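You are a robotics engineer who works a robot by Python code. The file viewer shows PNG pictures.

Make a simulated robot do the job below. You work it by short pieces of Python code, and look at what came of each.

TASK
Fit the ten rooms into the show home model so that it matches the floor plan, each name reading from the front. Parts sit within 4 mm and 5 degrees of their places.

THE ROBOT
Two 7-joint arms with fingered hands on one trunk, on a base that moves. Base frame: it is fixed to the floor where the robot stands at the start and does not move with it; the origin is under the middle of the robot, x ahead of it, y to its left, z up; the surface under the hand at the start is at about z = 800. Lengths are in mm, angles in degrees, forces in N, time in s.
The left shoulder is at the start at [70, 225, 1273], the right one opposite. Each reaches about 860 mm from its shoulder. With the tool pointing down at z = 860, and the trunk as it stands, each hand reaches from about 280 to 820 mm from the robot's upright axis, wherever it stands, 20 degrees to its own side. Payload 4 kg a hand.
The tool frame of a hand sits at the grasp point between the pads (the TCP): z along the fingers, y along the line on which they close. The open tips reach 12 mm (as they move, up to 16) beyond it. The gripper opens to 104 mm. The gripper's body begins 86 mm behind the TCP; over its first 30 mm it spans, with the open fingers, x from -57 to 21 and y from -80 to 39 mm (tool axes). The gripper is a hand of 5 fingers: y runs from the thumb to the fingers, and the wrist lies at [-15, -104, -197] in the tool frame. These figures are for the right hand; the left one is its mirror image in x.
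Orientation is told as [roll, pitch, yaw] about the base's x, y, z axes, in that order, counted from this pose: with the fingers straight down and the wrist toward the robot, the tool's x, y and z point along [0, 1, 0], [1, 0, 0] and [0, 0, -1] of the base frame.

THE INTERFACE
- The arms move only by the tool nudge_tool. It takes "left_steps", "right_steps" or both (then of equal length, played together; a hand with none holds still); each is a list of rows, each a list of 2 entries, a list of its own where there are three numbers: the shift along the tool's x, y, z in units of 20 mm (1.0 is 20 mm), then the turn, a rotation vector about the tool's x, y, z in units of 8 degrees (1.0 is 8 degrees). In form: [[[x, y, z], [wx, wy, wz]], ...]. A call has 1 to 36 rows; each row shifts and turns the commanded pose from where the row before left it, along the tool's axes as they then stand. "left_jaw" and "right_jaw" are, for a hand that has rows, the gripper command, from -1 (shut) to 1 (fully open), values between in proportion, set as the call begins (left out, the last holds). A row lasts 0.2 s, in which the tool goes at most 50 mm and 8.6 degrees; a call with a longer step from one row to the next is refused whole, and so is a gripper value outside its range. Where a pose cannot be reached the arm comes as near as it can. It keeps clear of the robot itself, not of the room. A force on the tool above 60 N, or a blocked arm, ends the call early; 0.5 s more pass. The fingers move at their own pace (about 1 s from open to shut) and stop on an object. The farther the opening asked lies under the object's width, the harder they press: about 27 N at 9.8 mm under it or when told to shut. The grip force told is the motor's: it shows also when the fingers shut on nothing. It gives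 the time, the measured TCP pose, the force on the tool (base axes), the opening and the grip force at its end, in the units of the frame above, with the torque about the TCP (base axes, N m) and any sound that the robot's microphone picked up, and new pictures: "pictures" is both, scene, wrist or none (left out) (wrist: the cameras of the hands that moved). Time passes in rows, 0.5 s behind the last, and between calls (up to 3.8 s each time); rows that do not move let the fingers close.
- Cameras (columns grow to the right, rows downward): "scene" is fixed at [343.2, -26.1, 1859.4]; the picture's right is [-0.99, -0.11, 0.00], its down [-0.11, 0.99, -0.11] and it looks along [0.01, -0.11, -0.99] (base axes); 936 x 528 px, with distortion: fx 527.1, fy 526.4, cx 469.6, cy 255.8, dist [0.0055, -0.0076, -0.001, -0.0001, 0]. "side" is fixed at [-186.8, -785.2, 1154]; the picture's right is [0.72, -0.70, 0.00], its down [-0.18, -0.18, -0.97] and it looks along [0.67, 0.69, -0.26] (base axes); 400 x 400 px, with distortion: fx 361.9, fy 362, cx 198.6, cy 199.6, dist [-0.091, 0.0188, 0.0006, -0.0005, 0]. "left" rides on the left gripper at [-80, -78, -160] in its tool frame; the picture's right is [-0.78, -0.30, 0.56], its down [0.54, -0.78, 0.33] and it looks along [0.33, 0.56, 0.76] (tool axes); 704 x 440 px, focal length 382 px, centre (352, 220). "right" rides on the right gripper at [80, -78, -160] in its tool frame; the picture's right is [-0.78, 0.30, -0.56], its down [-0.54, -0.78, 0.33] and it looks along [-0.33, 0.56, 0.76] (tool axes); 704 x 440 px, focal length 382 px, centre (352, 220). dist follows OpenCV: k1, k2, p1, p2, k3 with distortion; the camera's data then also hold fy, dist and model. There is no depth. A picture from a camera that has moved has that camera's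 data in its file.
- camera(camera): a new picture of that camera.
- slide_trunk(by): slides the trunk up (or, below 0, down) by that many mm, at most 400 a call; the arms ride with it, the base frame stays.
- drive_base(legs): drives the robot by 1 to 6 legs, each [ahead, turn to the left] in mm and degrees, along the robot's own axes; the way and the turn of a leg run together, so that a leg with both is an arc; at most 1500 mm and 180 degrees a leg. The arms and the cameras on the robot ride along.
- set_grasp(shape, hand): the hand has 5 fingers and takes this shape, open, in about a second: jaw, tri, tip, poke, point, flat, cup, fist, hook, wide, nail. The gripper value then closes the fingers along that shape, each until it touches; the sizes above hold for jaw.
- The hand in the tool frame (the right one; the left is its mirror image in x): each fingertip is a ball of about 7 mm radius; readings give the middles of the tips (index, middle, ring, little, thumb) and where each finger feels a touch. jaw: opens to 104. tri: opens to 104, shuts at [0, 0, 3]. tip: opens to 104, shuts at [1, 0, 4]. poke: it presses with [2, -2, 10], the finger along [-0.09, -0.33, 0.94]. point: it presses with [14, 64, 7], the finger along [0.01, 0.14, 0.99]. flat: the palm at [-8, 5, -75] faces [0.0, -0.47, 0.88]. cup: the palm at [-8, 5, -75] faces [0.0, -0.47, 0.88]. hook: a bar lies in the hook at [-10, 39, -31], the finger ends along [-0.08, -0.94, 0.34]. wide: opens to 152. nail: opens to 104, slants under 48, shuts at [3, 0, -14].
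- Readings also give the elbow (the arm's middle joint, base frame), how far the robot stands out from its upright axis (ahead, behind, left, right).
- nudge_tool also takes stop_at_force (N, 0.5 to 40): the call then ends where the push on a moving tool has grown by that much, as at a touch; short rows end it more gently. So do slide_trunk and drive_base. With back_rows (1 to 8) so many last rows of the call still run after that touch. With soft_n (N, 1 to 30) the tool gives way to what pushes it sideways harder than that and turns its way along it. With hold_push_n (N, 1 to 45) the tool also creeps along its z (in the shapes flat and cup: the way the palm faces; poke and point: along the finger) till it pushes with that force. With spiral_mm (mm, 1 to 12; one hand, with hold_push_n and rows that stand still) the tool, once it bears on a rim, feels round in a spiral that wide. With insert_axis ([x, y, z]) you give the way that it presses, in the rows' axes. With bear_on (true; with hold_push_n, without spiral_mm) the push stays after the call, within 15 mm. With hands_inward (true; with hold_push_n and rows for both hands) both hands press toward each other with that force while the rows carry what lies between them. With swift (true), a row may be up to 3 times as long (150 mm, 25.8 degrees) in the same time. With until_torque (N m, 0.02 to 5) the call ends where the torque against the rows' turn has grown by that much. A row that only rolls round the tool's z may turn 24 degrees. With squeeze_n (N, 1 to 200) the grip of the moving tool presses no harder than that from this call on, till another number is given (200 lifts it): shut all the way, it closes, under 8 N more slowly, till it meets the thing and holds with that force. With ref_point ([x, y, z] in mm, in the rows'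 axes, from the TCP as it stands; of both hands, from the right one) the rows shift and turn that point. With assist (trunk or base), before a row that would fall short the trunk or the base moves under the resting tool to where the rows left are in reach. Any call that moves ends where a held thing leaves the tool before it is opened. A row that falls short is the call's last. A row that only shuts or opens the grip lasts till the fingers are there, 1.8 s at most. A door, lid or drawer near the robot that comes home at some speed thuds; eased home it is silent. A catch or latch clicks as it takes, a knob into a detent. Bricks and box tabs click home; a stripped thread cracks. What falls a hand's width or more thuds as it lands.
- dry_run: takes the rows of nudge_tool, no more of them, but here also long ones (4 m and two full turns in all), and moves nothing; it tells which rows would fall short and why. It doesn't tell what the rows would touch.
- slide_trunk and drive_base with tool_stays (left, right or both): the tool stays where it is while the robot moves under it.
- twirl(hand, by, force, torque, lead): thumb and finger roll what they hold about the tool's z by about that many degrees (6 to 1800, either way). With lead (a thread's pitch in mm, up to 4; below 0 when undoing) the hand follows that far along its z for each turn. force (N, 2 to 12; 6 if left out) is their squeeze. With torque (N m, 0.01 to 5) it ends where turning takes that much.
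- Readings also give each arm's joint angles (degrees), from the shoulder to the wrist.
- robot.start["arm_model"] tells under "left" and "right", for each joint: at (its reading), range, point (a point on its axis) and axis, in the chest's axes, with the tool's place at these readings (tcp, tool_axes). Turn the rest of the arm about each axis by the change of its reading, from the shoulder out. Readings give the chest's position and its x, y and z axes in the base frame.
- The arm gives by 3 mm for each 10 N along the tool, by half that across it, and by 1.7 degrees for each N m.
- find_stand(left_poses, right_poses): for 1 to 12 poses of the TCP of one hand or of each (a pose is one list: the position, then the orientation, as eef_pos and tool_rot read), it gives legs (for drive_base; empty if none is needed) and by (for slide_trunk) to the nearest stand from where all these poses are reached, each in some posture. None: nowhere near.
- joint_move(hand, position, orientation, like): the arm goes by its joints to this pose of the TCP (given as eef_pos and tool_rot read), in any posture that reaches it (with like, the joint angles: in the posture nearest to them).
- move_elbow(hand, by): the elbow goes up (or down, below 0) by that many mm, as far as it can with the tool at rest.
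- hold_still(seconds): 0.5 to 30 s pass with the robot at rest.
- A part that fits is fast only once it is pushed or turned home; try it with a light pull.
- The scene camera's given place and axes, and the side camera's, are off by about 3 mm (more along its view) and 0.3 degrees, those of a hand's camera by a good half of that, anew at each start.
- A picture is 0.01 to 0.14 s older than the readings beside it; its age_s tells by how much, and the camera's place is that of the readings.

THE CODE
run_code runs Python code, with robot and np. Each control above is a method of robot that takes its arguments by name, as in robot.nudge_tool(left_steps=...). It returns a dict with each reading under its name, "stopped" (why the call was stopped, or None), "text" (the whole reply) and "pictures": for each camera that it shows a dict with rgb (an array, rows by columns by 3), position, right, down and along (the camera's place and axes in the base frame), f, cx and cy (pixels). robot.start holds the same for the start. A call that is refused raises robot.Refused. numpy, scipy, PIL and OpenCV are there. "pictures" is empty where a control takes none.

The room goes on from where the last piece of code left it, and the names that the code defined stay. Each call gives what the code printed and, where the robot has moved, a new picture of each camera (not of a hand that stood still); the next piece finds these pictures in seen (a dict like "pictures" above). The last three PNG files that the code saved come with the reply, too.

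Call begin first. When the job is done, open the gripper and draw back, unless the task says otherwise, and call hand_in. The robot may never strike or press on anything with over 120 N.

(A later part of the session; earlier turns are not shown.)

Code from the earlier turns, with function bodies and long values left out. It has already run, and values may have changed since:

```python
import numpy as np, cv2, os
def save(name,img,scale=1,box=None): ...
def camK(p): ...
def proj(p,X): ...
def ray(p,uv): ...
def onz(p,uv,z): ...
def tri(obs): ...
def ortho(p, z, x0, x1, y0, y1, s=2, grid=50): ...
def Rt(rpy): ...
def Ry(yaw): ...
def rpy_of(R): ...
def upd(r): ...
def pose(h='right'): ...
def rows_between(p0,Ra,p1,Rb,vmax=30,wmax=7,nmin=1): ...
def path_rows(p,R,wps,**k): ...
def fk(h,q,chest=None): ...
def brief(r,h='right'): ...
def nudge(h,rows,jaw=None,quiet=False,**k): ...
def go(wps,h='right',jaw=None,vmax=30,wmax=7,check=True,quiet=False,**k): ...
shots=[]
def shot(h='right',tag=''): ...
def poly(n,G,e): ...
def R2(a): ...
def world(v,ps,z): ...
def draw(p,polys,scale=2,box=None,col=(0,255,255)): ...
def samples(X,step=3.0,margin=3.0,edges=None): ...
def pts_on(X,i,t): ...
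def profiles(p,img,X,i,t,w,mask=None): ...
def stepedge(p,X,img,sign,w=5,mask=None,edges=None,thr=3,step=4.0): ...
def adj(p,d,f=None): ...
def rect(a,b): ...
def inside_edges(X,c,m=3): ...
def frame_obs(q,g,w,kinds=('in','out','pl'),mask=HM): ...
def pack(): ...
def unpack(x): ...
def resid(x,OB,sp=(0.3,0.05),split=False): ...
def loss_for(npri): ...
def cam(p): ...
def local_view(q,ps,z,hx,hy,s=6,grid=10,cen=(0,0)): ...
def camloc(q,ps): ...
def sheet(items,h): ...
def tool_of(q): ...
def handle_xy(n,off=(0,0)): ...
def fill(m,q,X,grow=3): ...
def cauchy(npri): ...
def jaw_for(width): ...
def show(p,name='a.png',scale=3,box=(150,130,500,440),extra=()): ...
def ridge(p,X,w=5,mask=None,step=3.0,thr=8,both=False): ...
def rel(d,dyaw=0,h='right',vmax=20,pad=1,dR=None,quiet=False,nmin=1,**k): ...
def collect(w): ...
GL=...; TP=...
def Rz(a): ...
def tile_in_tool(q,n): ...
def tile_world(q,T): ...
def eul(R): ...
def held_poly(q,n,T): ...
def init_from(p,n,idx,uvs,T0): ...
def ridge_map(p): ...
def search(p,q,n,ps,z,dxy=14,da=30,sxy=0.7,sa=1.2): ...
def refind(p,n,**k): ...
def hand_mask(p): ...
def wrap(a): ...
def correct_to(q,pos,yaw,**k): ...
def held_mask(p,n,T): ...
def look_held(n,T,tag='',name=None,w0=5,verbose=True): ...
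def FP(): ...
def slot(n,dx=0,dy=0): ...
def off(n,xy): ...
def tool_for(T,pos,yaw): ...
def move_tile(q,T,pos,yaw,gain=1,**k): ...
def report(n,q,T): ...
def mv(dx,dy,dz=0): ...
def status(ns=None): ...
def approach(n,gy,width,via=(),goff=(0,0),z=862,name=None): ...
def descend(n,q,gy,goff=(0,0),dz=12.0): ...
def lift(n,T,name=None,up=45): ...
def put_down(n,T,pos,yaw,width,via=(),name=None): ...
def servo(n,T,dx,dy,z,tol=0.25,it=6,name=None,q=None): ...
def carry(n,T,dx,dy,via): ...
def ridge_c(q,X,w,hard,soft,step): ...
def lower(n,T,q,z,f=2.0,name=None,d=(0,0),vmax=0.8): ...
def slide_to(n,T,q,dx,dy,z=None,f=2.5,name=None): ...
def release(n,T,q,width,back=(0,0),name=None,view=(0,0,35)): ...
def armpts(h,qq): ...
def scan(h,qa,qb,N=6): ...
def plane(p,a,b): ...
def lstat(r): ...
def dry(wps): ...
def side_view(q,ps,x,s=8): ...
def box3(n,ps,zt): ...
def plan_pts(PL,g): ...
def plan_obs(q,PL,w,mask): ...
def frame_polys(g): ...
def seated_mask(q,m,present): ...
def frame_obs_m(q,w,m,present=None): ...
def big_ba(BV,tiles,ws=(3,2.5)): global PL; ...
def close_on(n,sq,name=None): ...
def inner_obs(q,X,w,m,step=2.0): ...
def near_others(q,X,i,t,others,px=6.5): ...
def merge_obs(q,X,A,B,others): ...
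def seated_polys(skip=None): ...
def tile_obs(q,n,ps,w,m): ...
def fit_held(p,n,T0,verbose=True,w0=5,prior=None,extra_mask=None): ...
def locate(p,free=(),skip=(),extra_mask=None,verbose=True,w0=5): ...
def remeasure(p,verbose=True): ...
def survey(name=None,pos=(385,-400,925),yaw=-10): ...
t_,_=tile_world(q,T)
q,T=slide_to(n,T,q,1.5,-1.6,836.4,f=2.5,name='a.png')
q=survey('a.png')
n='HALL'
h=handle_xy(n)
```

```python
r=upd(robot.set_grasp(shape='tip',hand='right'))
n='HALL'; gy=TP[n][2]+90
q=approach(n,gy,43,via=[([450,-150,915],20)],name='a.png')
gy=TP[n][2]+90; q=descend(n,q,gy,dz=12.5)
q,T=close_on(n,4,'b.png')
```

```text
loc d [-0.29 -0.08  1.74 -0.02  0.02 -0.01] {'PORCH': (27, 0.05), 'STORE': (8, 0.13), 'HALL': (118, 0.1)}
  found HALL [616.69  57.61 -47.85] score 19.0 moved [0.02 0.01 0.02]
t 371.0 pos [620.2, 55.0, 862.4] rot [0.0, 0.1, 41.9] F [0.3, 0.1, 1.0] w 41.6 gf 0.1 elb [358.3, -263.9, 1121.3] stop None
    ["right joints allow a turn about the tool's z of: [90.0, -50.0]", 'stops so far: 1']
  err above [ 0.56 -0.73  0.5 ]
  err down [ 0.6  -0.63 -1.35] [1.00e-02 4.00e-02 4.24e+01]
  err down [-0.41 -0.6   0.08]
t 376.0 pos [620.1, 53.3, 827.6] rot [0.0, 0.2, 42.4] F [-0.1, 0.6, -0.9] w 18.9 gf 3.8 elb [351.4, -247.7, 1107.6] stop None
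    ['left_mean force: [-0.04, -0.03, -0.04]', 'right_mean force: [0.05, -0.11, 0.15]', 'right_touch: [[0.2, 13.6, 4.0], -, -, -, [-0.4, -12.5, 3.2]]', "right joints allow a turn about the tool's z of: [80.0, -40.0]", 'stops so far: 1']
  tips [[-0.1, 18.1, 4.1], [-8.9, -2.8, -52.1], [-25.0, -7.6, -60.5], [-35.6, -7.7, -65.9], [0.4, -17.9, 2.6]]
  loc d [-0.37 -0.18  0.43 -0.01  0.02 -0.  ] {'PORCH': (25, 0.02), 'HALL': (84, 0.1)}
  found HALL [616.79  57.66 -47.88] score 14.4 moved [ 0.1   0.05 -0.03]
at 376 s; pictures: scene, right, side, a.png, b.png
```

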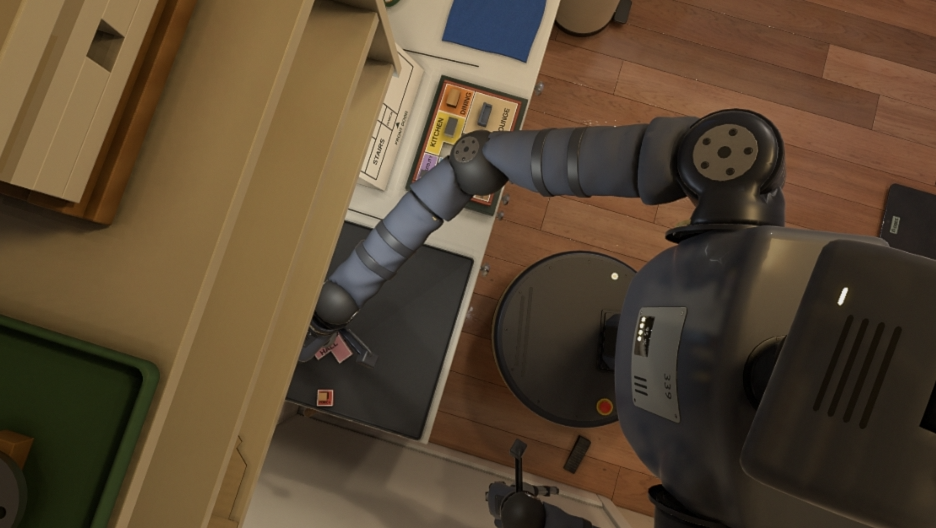

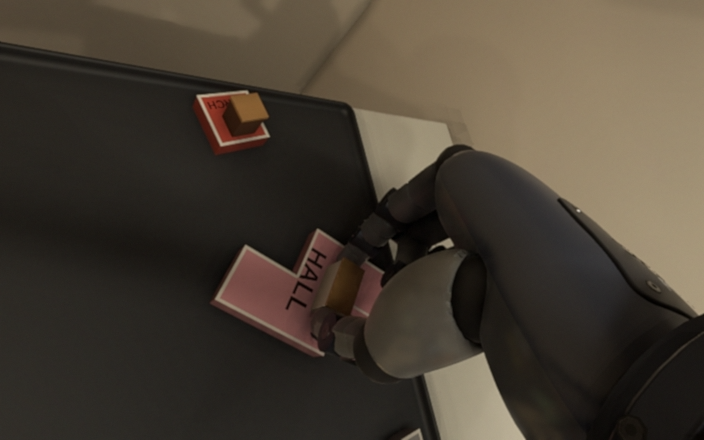

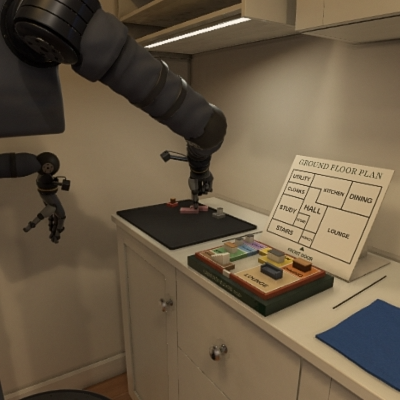

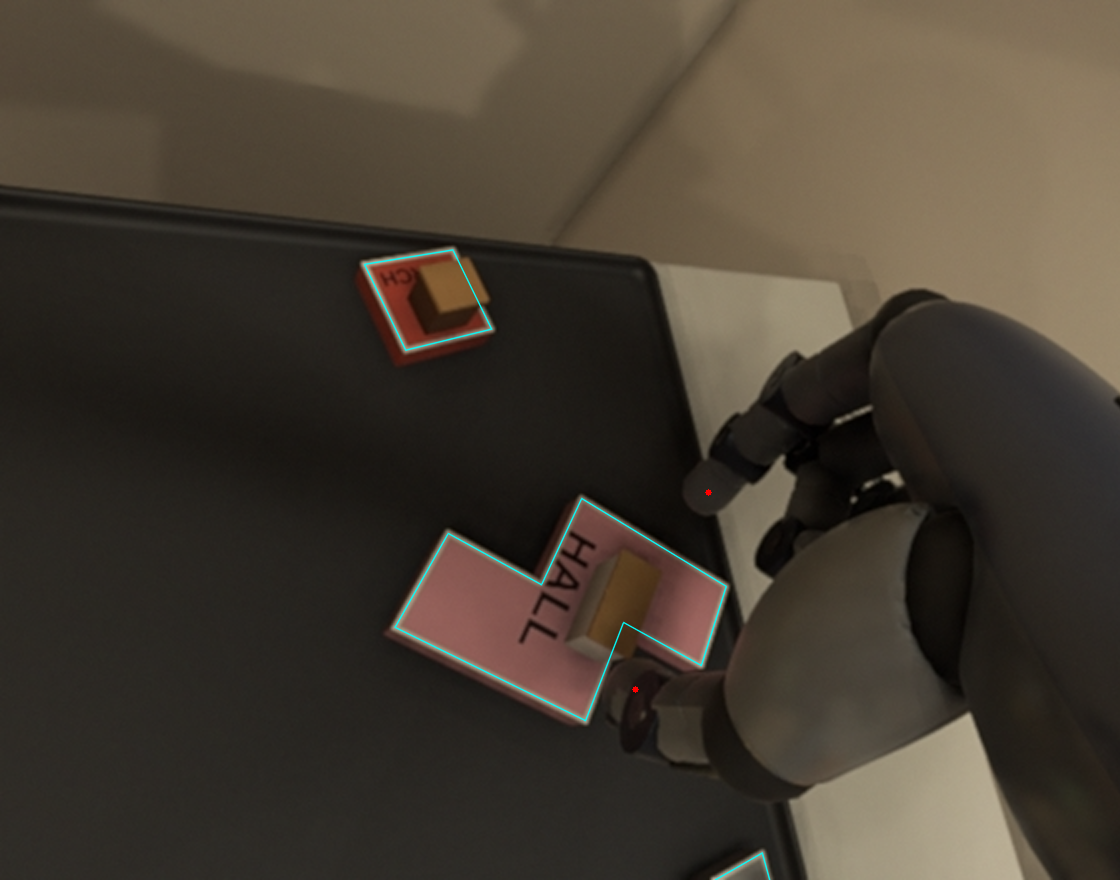

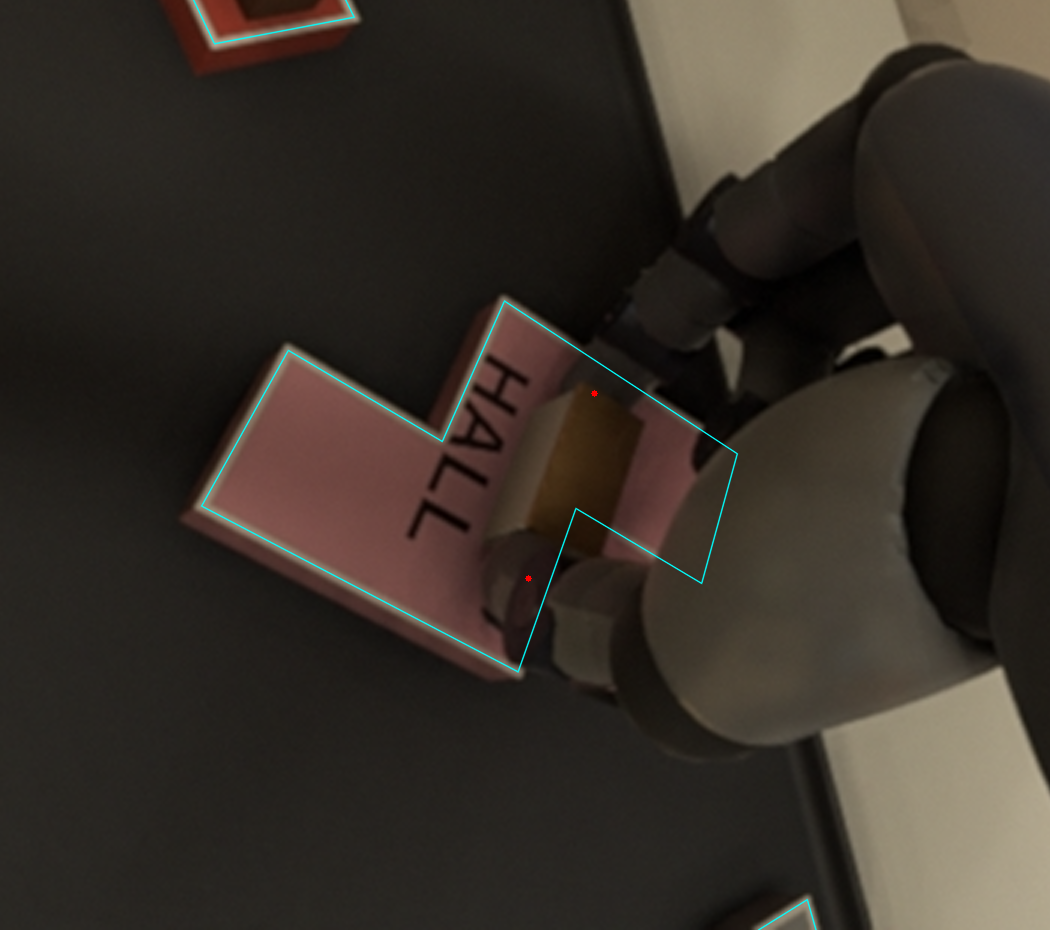

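```python
p,q,T=lift(n,T,up=60)
q,T=carry(n,T,-3,-0.17,[([480,-80,902],60),([420,-250,905],75)])
q,T=servo(n,T,-3,-0.17,848.5,q=q,tol=0.4,name='a.png')
print(shots[-1]['info'],shots[-1]['fitq'])
```

```text
held at [615.45  58.08 826.9 ] [ -0.05  -0.12 -48.07] in tool [ 5.56  0.1  12.4 ]
t 378.8 pos [620.3, 51.3, 899.4] rot [0.0, 0.2, 42.4] F [-0.5, 0.1, 0.0] w 19.3 gf 3.7 elb [362.9, -273.4, 1133.6] stop None
    ['right_touch: [[-0.1, 13.5, 4.2], -, -, -, [0.4, -13.4, 2.7]]', "right joints allow a turn about the tool's z of: [90.0, -60.0]", 'stops so far: 1']
  held: grip shift [ 0.06 -0.17 -0.29  0.26  0.01  0.23] good pts/edge [28, 58, 0, 10, 0, 5, 30, 30] res 0.04
  loc d [ 0.44  0.15  1.08  0.01 -0.07 -0.01] {'PORCH': (32, 0.09), 'STORE': (15, 0.07)}
  held at [616.98  56.65 887.32] [ -0.26   0.   -48.01] in tool [ 5.57  0.08 12.37]
  held: grip shift [-0.22 -0.42 -0.01  0.63 -0.76  0.08] good pts/edge [28, 57, 0, 10, 0, 21, 30, 30] res 0.03
  loc d [ 0.5  -0.37 -0.43  0.04 -0.07  0.03] {'CLOAKS': (13, 0.05), 'STUDY': (75, 0.09), 'STAIRS': (115, 0.15), 'KITCHEN': (35, 0.06), 'DINING': (6, 0.17), 'LOUNGE': (93, 0.08), 'out': (72, 0.25), 'plan': (11, 0.23)}
  held at [ 386.69 -355.64  878.15] [  0.03  -0.55 -10.59] in tool [ 5.17 -0.25 12.71]
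  HALL offset [-3.24  1.9 ] z 878.15 tilt [ 0.03 -0.55] yaw err 0.05
  HALL offset [-2.26 -0.49] z 848.16 tilt [-0.38 -0.13] yaw err 0.02
  HALL offset [-2.97  0.1 ] z 848.73 tilt [-0.3  -0.15] yaw err 0.08
{'STUDY': (57, 0.05), 'STAIRS': (112, 0.15), 'KITCHEN': (26, 0.11), 'LOUNGE': (93, 0.05), 'out': (69, 0.23), 'plan': (6, 0.15)} [27, 56, 0, 13, 0, 15, 30, 30]
at 387 s; pictures: scene, right, side, a.png
```

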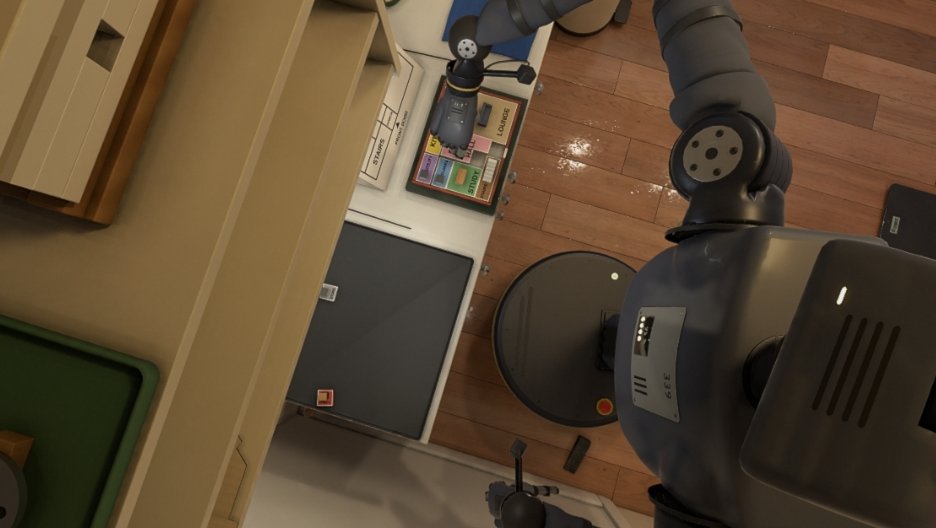

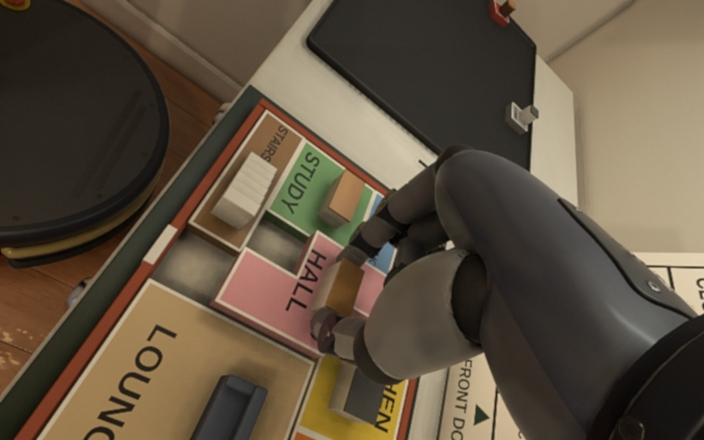

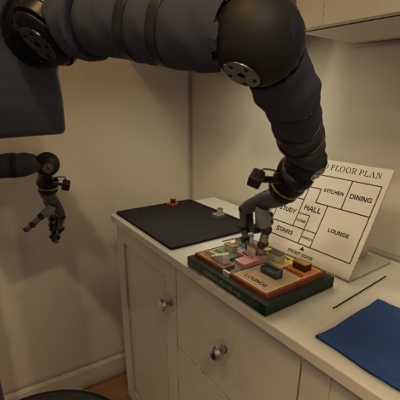

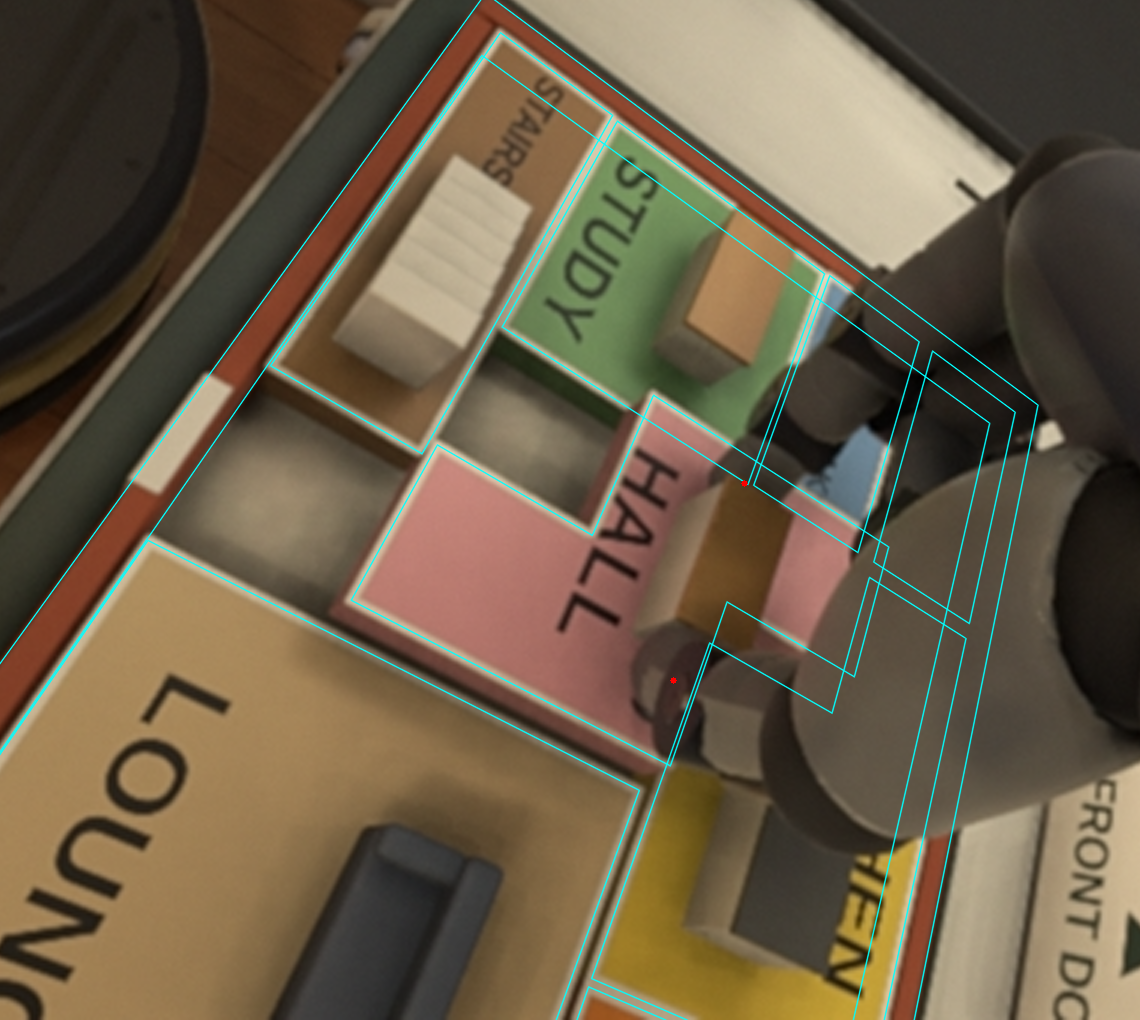

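```python
q,T=lower(n,T,q,844,vmax=0.7,f=2,d=(0,-0.25))
t_,R_=tile_world(q,T)
if t_[2]<845.2 and np.abs(eul(R_)[:2]).max()<1.5:
    q,T=lower(n,T,q,837.3,vmax=0.8,f=2,name='a.png')
```

```text
HALL offset [-2.88  0.14] z 844.17 tilt [0.51 0.01] yaw err 0.71
    F [0.24, -0.03, -0.33] [28, 57, 0, 13, 0, 14, 29, 30]
  HALL offset [-3.15  0.36] z 837.37 tilt [0.72 0.44] yaw err 0.62
    F [0.18, -0.41, -0.57] [28, 57, 0, 13, 0, 14, 29, 30]
at 392 s; pictures: scene, right, side, a.png
```

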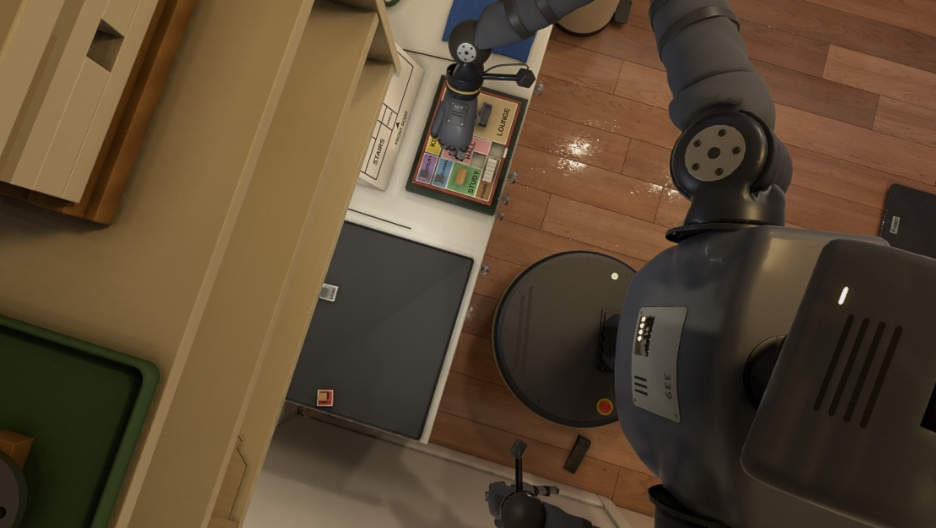

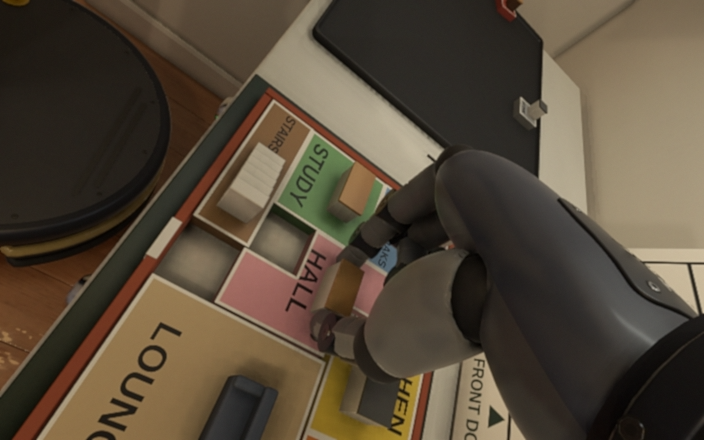

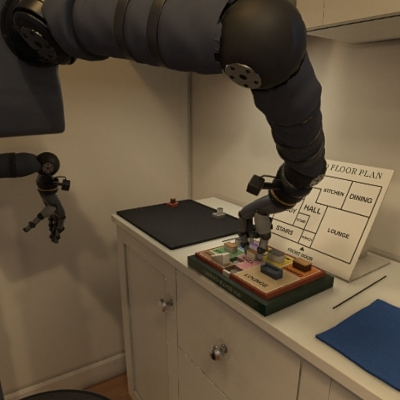

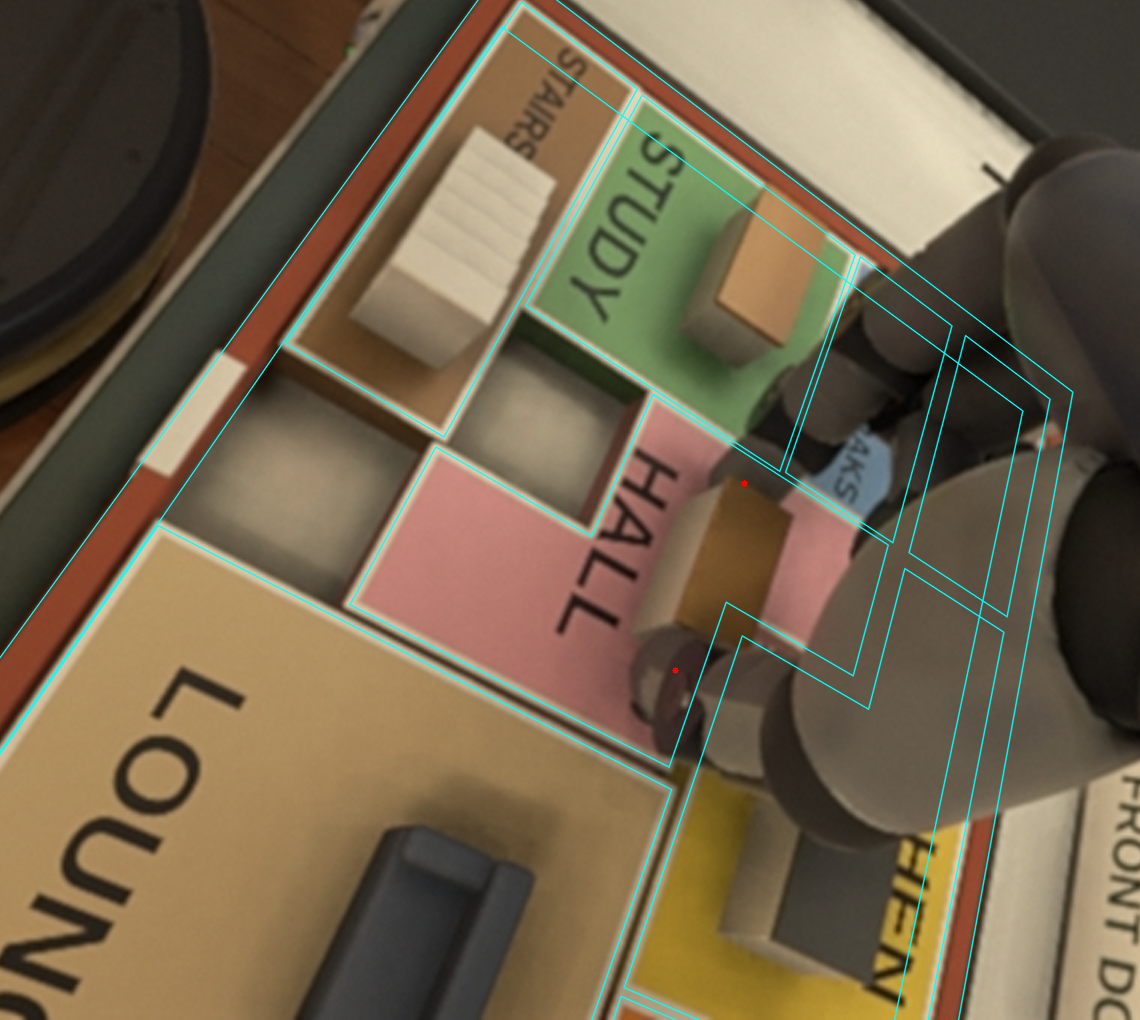

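```python
r=move_tile(q,T,np.r_[slot(n,0.6,-0.6),837.0],GL['fa'],vmax=0.7,pad=3,stop_at_force=2.5,quiet=True)
p,q,T=look_held(n,T,'H1',verbose=False); report(n,q,T)
q,T=slide_to(n,T,q,1.9,-1.7,836.5,f=2.2,name='a.png')
```

```text
held at [ 389.39 -359.3   836.75] [ -0.04   0.54 -10.75] in tool [ 5.4  -0.48 12.53]
  HALL offset [ 0.09 -1.2 ] z 836.75 tilt [-0.04  0.54] yaw err -0.11
  HALL offset [ 0.96 -1.27] z 837.36 tilt [0.27 0.83] yaw err 0.06
    F [-0.72, 1.21, 0.7] [28, 56, 0, 6, 0, 15, 30, 30]
at 395 s; pictures: scene, right, side, a.png
```

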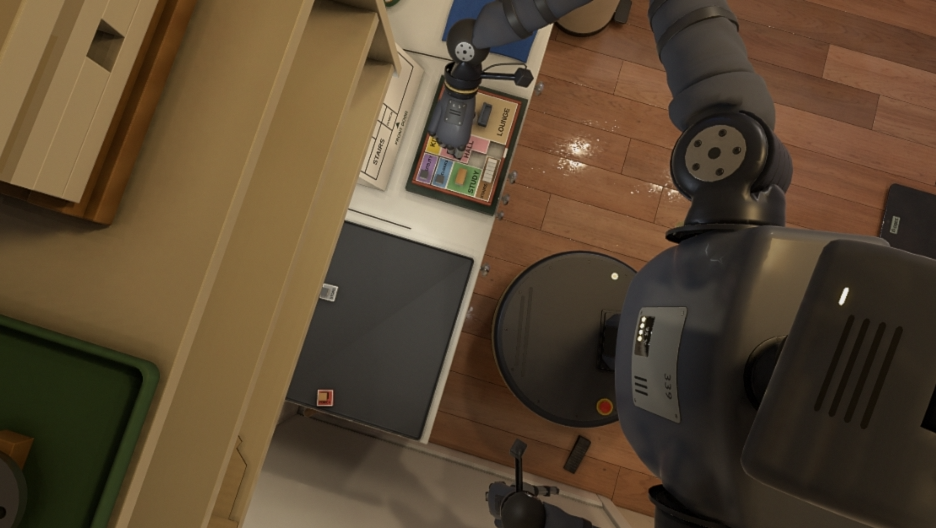

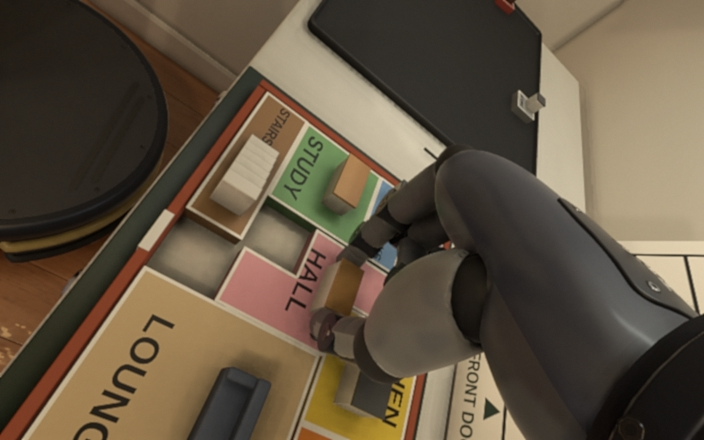

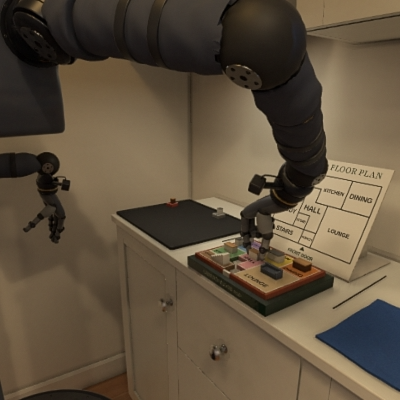

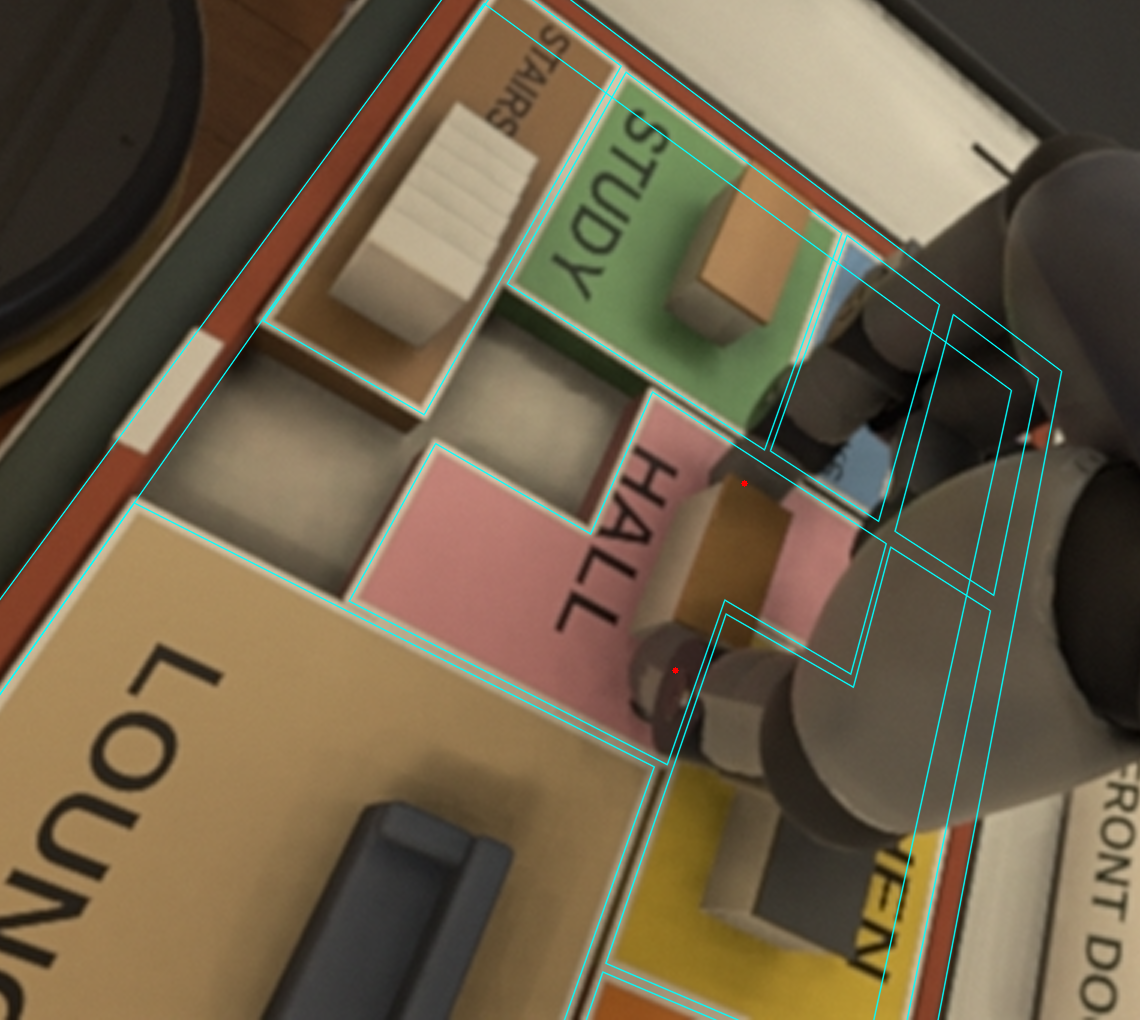

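```python
q=release(n,T,q,35,back=(-0.3,0.3),view=(0,-20,40))
q=survey('a.png')
n='PORCH'; gy=TP[n][2]+90
q=approach(n,gy,32,via=[([470,-100,915],5)])
gy=TP[n][2]+90; q=descend(n,q,gy,dz=12.5)
q,T=close_on(n,3,'b.png')
```

```text
loc d [-0.41  0.15  1.4   0.1  -0.02  0.  ] {'UTILITY': (12, 0.35), 'CLOAKS': (44, 0.06), 'STUDY': (103, 0.12), 'STAIRS': (116, 0.12), 'HALL': (134, 0.17), 'KITCHEN': (100, 0.09), 'DINING': (47, 0.2), 'LOUNGE': (120, 0.06), 'out': (84, 0.3), 'plan': (22, 0.3)}
  found HALL [ 390.32 -359.42  -10.72] score 24.8 moved [ 0.09  0.12 -0.14]
   UTILITY offset [0.52 0.53] yaw err -0.13
   CLOAKS offset [-1.85  0.49] yaw err -0.23
   STUDY offset [-1.2   0.06] yaw err -0.08
   STAIRS offset [-0.63  0.66] yaw err -0.0
   HALL offset [ 1.02 -1.14] yaw err -0.08
   KITCHEN offset [ 0.43 -1.14] yaw err 0.03
   DINING offset [ 0.47 -0.35] yaw err 0.05
   LOUNGE offset [-0.89 -0.36] yaw err -0.03
  loc d [ 0.57 -0.13 -1.09  0.01 -0.03 -0.05] {'UTILITY': (74, 0.12), 'CLOAKS': (75, 0.14), 'STUDY': (115, 0.1), 'STAIRS': (89, 0.09), 'HALL': (131, 0.06), 'KITCHEN': (135, 0.15), 'DINING': (32, 0.02), 'LOUNGE': (80, 0.03), 'out': (94, 0.12), 'plan': (144, 0.06)}
   UTILITY offset [0.55 0.51] yaw err -0.15
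   CLOAKS offset [-1.82  0.47] yaw err -0.24
   STUDY offset [-1.18  0.1 ] yaw err -0.04
   STAIRS offset [-0.6   0.63] yaw err 0.0
   HALL offset [ 1.11 -1.13] yaw err -0.03
   KITCHEN offset [ 0.49 -1.19] yaw err 0.01
   DINING offset [ 0.47 -0.35] yaw err 0.05
   LOUNGE offset [-0.87 -0.4 ] yaw err -0.07
  loc d [ 0.33 -0.02 -0.14  0.   -0.04  0.02] {'PORCH': (31, 0.02), 'STORE': (10, 0.04)}
  found PORCH [605.44 159.87 -84.44] score 17.8 moved [-0.08  0.6   0.07]
t 409.9 pos [604.7, 156.3, 858.8] rot [-0.3, 0.1, 5.7] F [0.2, 0.7, 0.5] w 32.5 gf 0.1 elb [352.0, -131.7, 1128.3] stop None
    ["right joints allow a turn about the tool's z of: [10.0, -70.0]", 'stops so far: 1']
  err above [-0.8  -0.84  1.36]
  err down [ 0.34 -0.33 -0.35] [0.31 0.15 5.75]
t 414.2 pos [605.8, 153.7, 827.3] rot [0.3, 0.1, 5.8] F [-0.7, 0.2, 0.1] w 10.2 gf 3.0 elb [339.3, -117.2, 1113.1] stop None
    ['left_mean force: [0.0, 0.14, -0.25]', 'right_mean force: [0.23, -0.15, 0.13]', 'right_touch: [[1.5, 4.9, 3.7], -, -, -, [0.2, -9.5, 3.2]]', "right joints allow a turn about the tool's z of: [0.0, -40.0]", 'stops so far: 1']
  tips [[0.9, 10.6, 3.8], [-8.9, -3.1, -52.2], [-24.0, -5.7, -60.5], [-36.0, -7.1, -65.3], [-0.1, -15.6, 3.0]]
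  loc d [-0.1   0.06  0.14  0.01  0.01  0.  ] {'PORCH': (23, 0.03)}
  found PORCH [602.73 158.32 -82.97] score 11.9 moved [-2.71 -1.55  1.48]
at 414 s; pictures: scene, right, side, a.png, b.png
```

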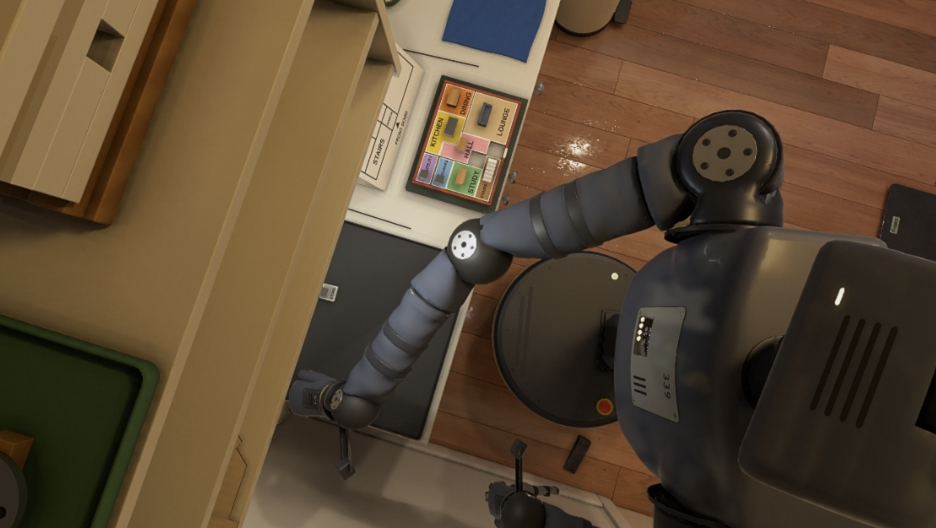

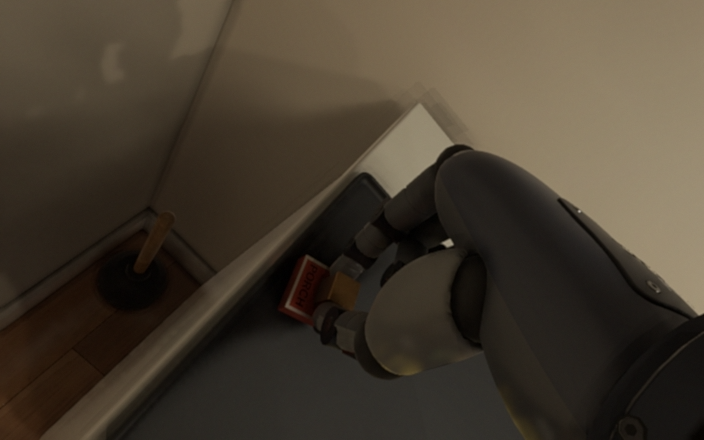

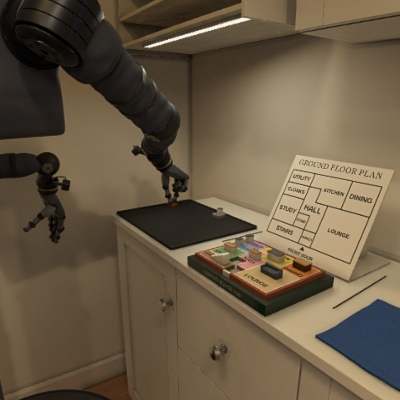

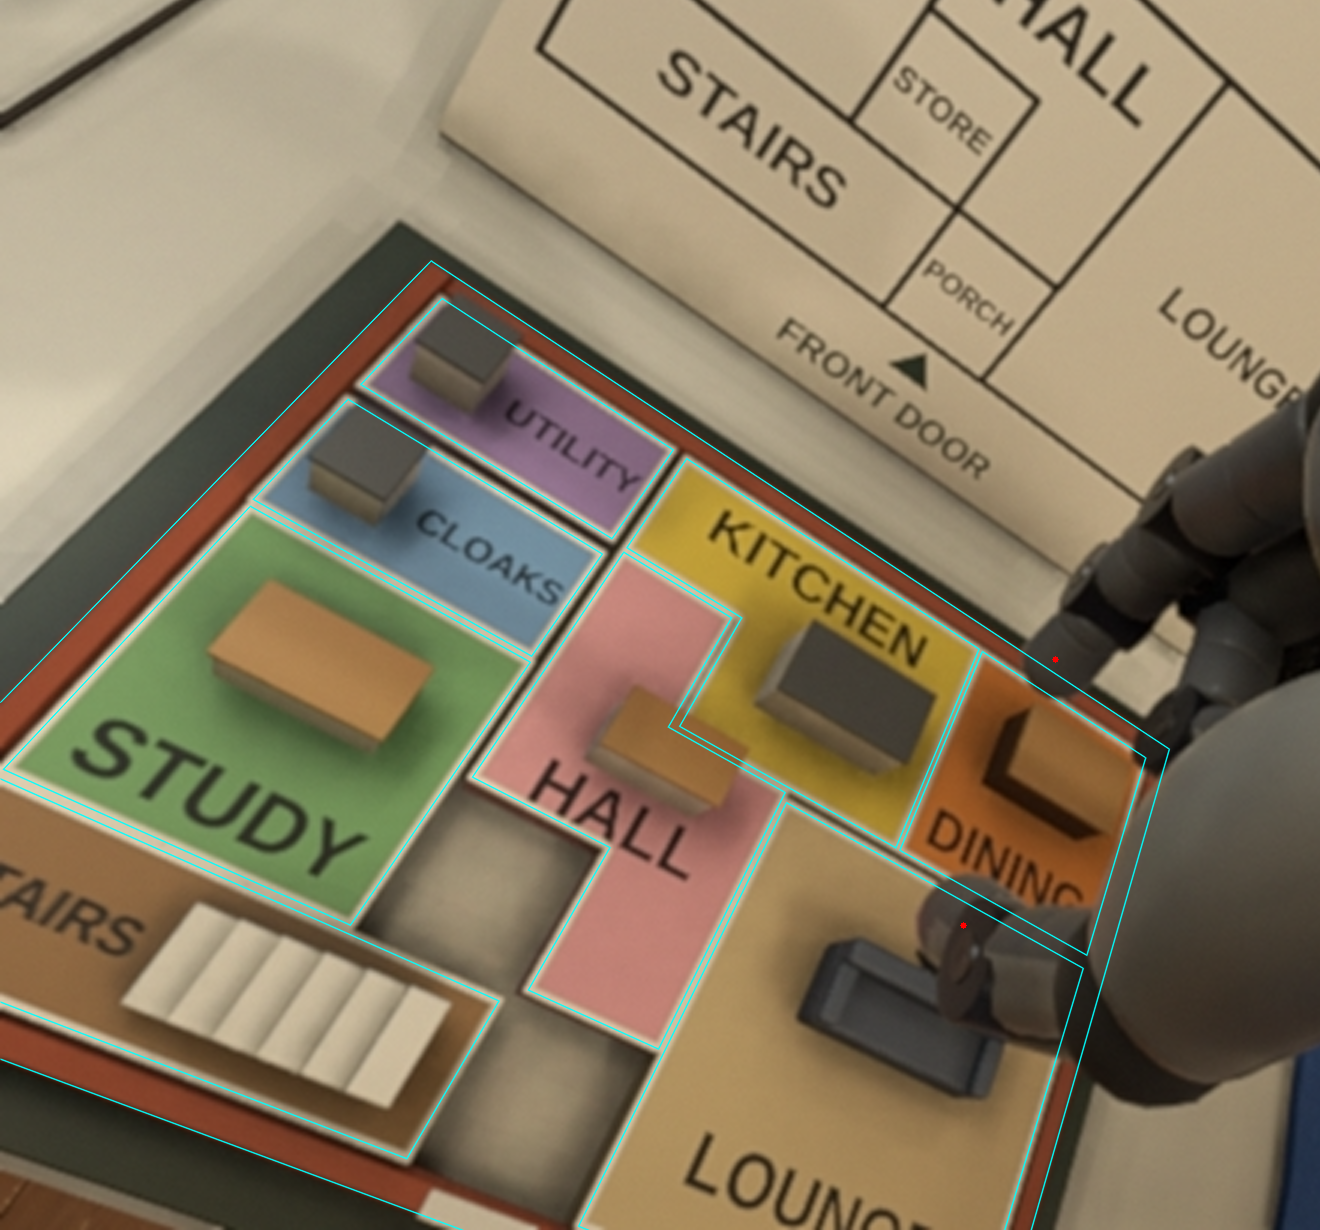

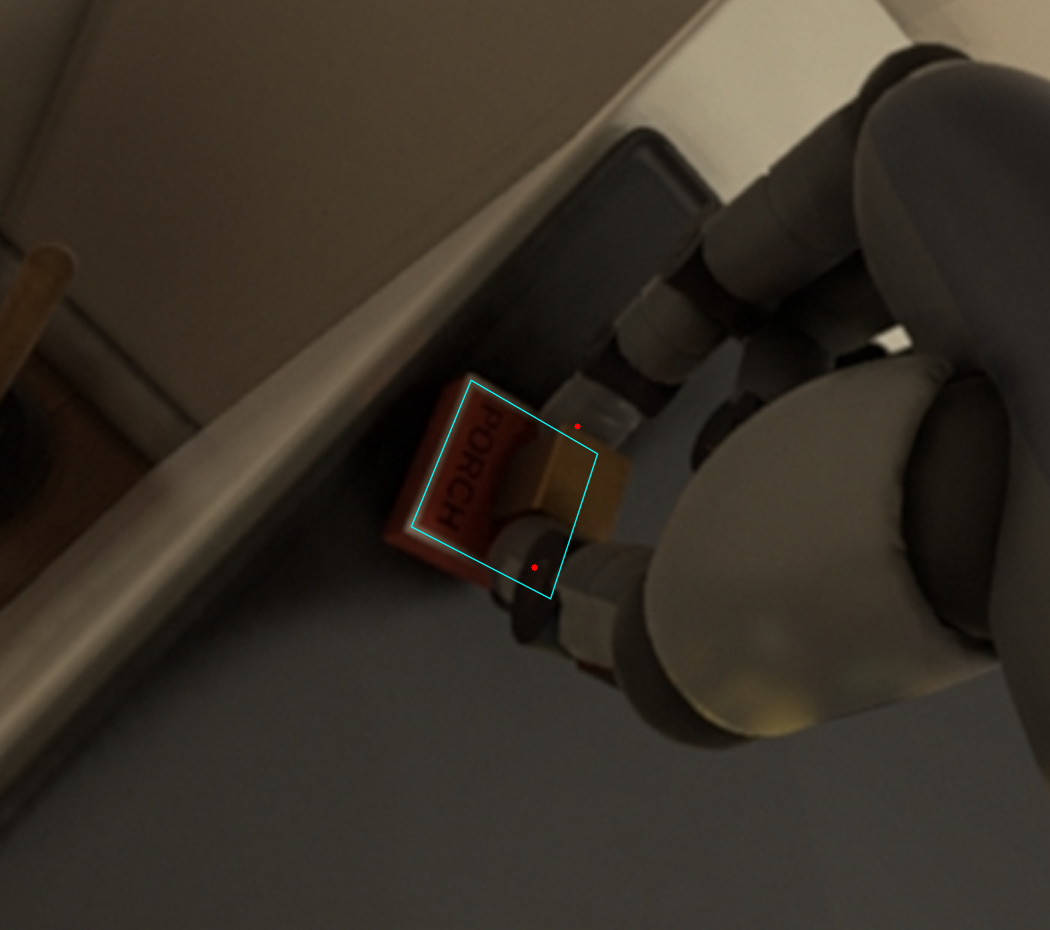

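```python
p,q,T=lift(n,T)
put_down(n,T,(540,-70),-10,32,via=[([560,50,888],40)])
gy=TP[n][2]
q=approach(n,gy,32,name='a.png')
gy=TP[n][2]; q=descend(n,q,gy,dz=12.5)
q,T=close_on(n,3,'b.png')
```

```text
held at [604.24 159.77 827.17] [  1.36   0.55 -82.47] in tool [ 5.15 -2.01 11.8 ]
t 416.8 pos [606.2, 155.2, 884.8] rot [0.3, 0.1, 5.7] F [0.6, -0.4, -0.9] w 10.2 gf 2.8 elb [351.5, -142.7, 1137.3] stop None
    ['right_touch: [[0.8, 4.8, 3.7], -, -, -, [0.8, -9.5, 2.7]]', "right joints allow a turn about the tool's z of: [10.0, -80.0]", 'stops so far: 1']
  held: grip shift [ 0.1   0.15 -0.05 -0.45 -0.02  0.65] good pts/edge [28, 9, 0, 1] res 0.04
  loc d [ 0.1  -0.13  0.05 -0.02 -0.01  0.01] {'STORE': (21, 0.05)}
  held at [604.   160.06 873.63] [  0.56  -0.14 -83.56] in tool [ 5.19 -1.75 11.93]
  held at [539.41 -71.26 868.91] [ 0.83  0.39 -9.45] in tool [ 5.38 -1.81 11.86]
  held at [541.48 -69.28 818.82] [-0.37 -0.29 -9.99] in tool [ 5.41 -1.83 11.84]
  held at [542.39 -69.15 816.24] [ -0.32  -0.46 -10.13] in tool [ 5.41 -1.82 11.84]
  loc d [-0.04  0.02  0.05  0.    0.   -0.  ] {'PORCH': (36, 0.03)}
  found PORCH [541.25 -69.01  -9.86] score 24.3 moved [-1.14  0.14  0.27]
  loc d [-0.05  0.12 -0.26  0.01 -0.02 -0.03] {'PORCH': (28, 0.02), 'STORE': (42, 0.04), 'plan': (3, 0.86)}
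  found PORCH [540.98 -69.69 -10.02] score 16.4 moved [-0.26 -0.69 -0.16]
t 430.1 pos [546.1, -70.3, 864.1] rot [-0.1, 0.2, -9.9] F [-0.5, 0.7, -0.3] w 31.9 gf 0.0 elb [326.0, -348.9, 1106.9] stop None
    ["right joints allow a turn about the tool's z of: [130.0, -60.0]", 'stops so far: 1']
  err above [ 0.34  0.18 -0.77]
  err down [-0.35  0.65 -0.42] [  0.11  -0.3  -10.04]
t 434.6 pos [544.9, -70.1, 829.0] rot [0.1, -0.4, -10.1] F [0.3, 0.2, 0.3] w 6.0 gf 3.1 elb [319.2, -344.6, 1096.4] stop None
    ['left_mean force: [0.08, 0.17, -0.01]', 'right_mean force: [0.0, -0.1, 0.17]', 'right_touch: [[1.2, 7.3, 5.3], -, -, -, [0.0, -6.3, 2.6]]', "right joints allow a turn about the tool's z of: [120.0, -60.0]", 'stops so far: 1']
  tips [[0.4, 12.2, 5.3], [-8.1, -3.6, -51.5], [-25.4, -6.5, -60.1], [-36.2, -7.1, -65.3], [0.3, -12.0, 2.9]]
  loc d [-0.3   0.22 -0.13  0.02  0.02  0.  ] {'PORCH': (20, 0.04), 'STORE': (42, 0.02), 'plan': (1, 1.96)}
  found PORCH [540.22 -69.99  -7.32] score 10.8 moved [-0.77 -0.3   2.7 ]
at 435 s; pictures: scene, right, side, a.png, b.png
```

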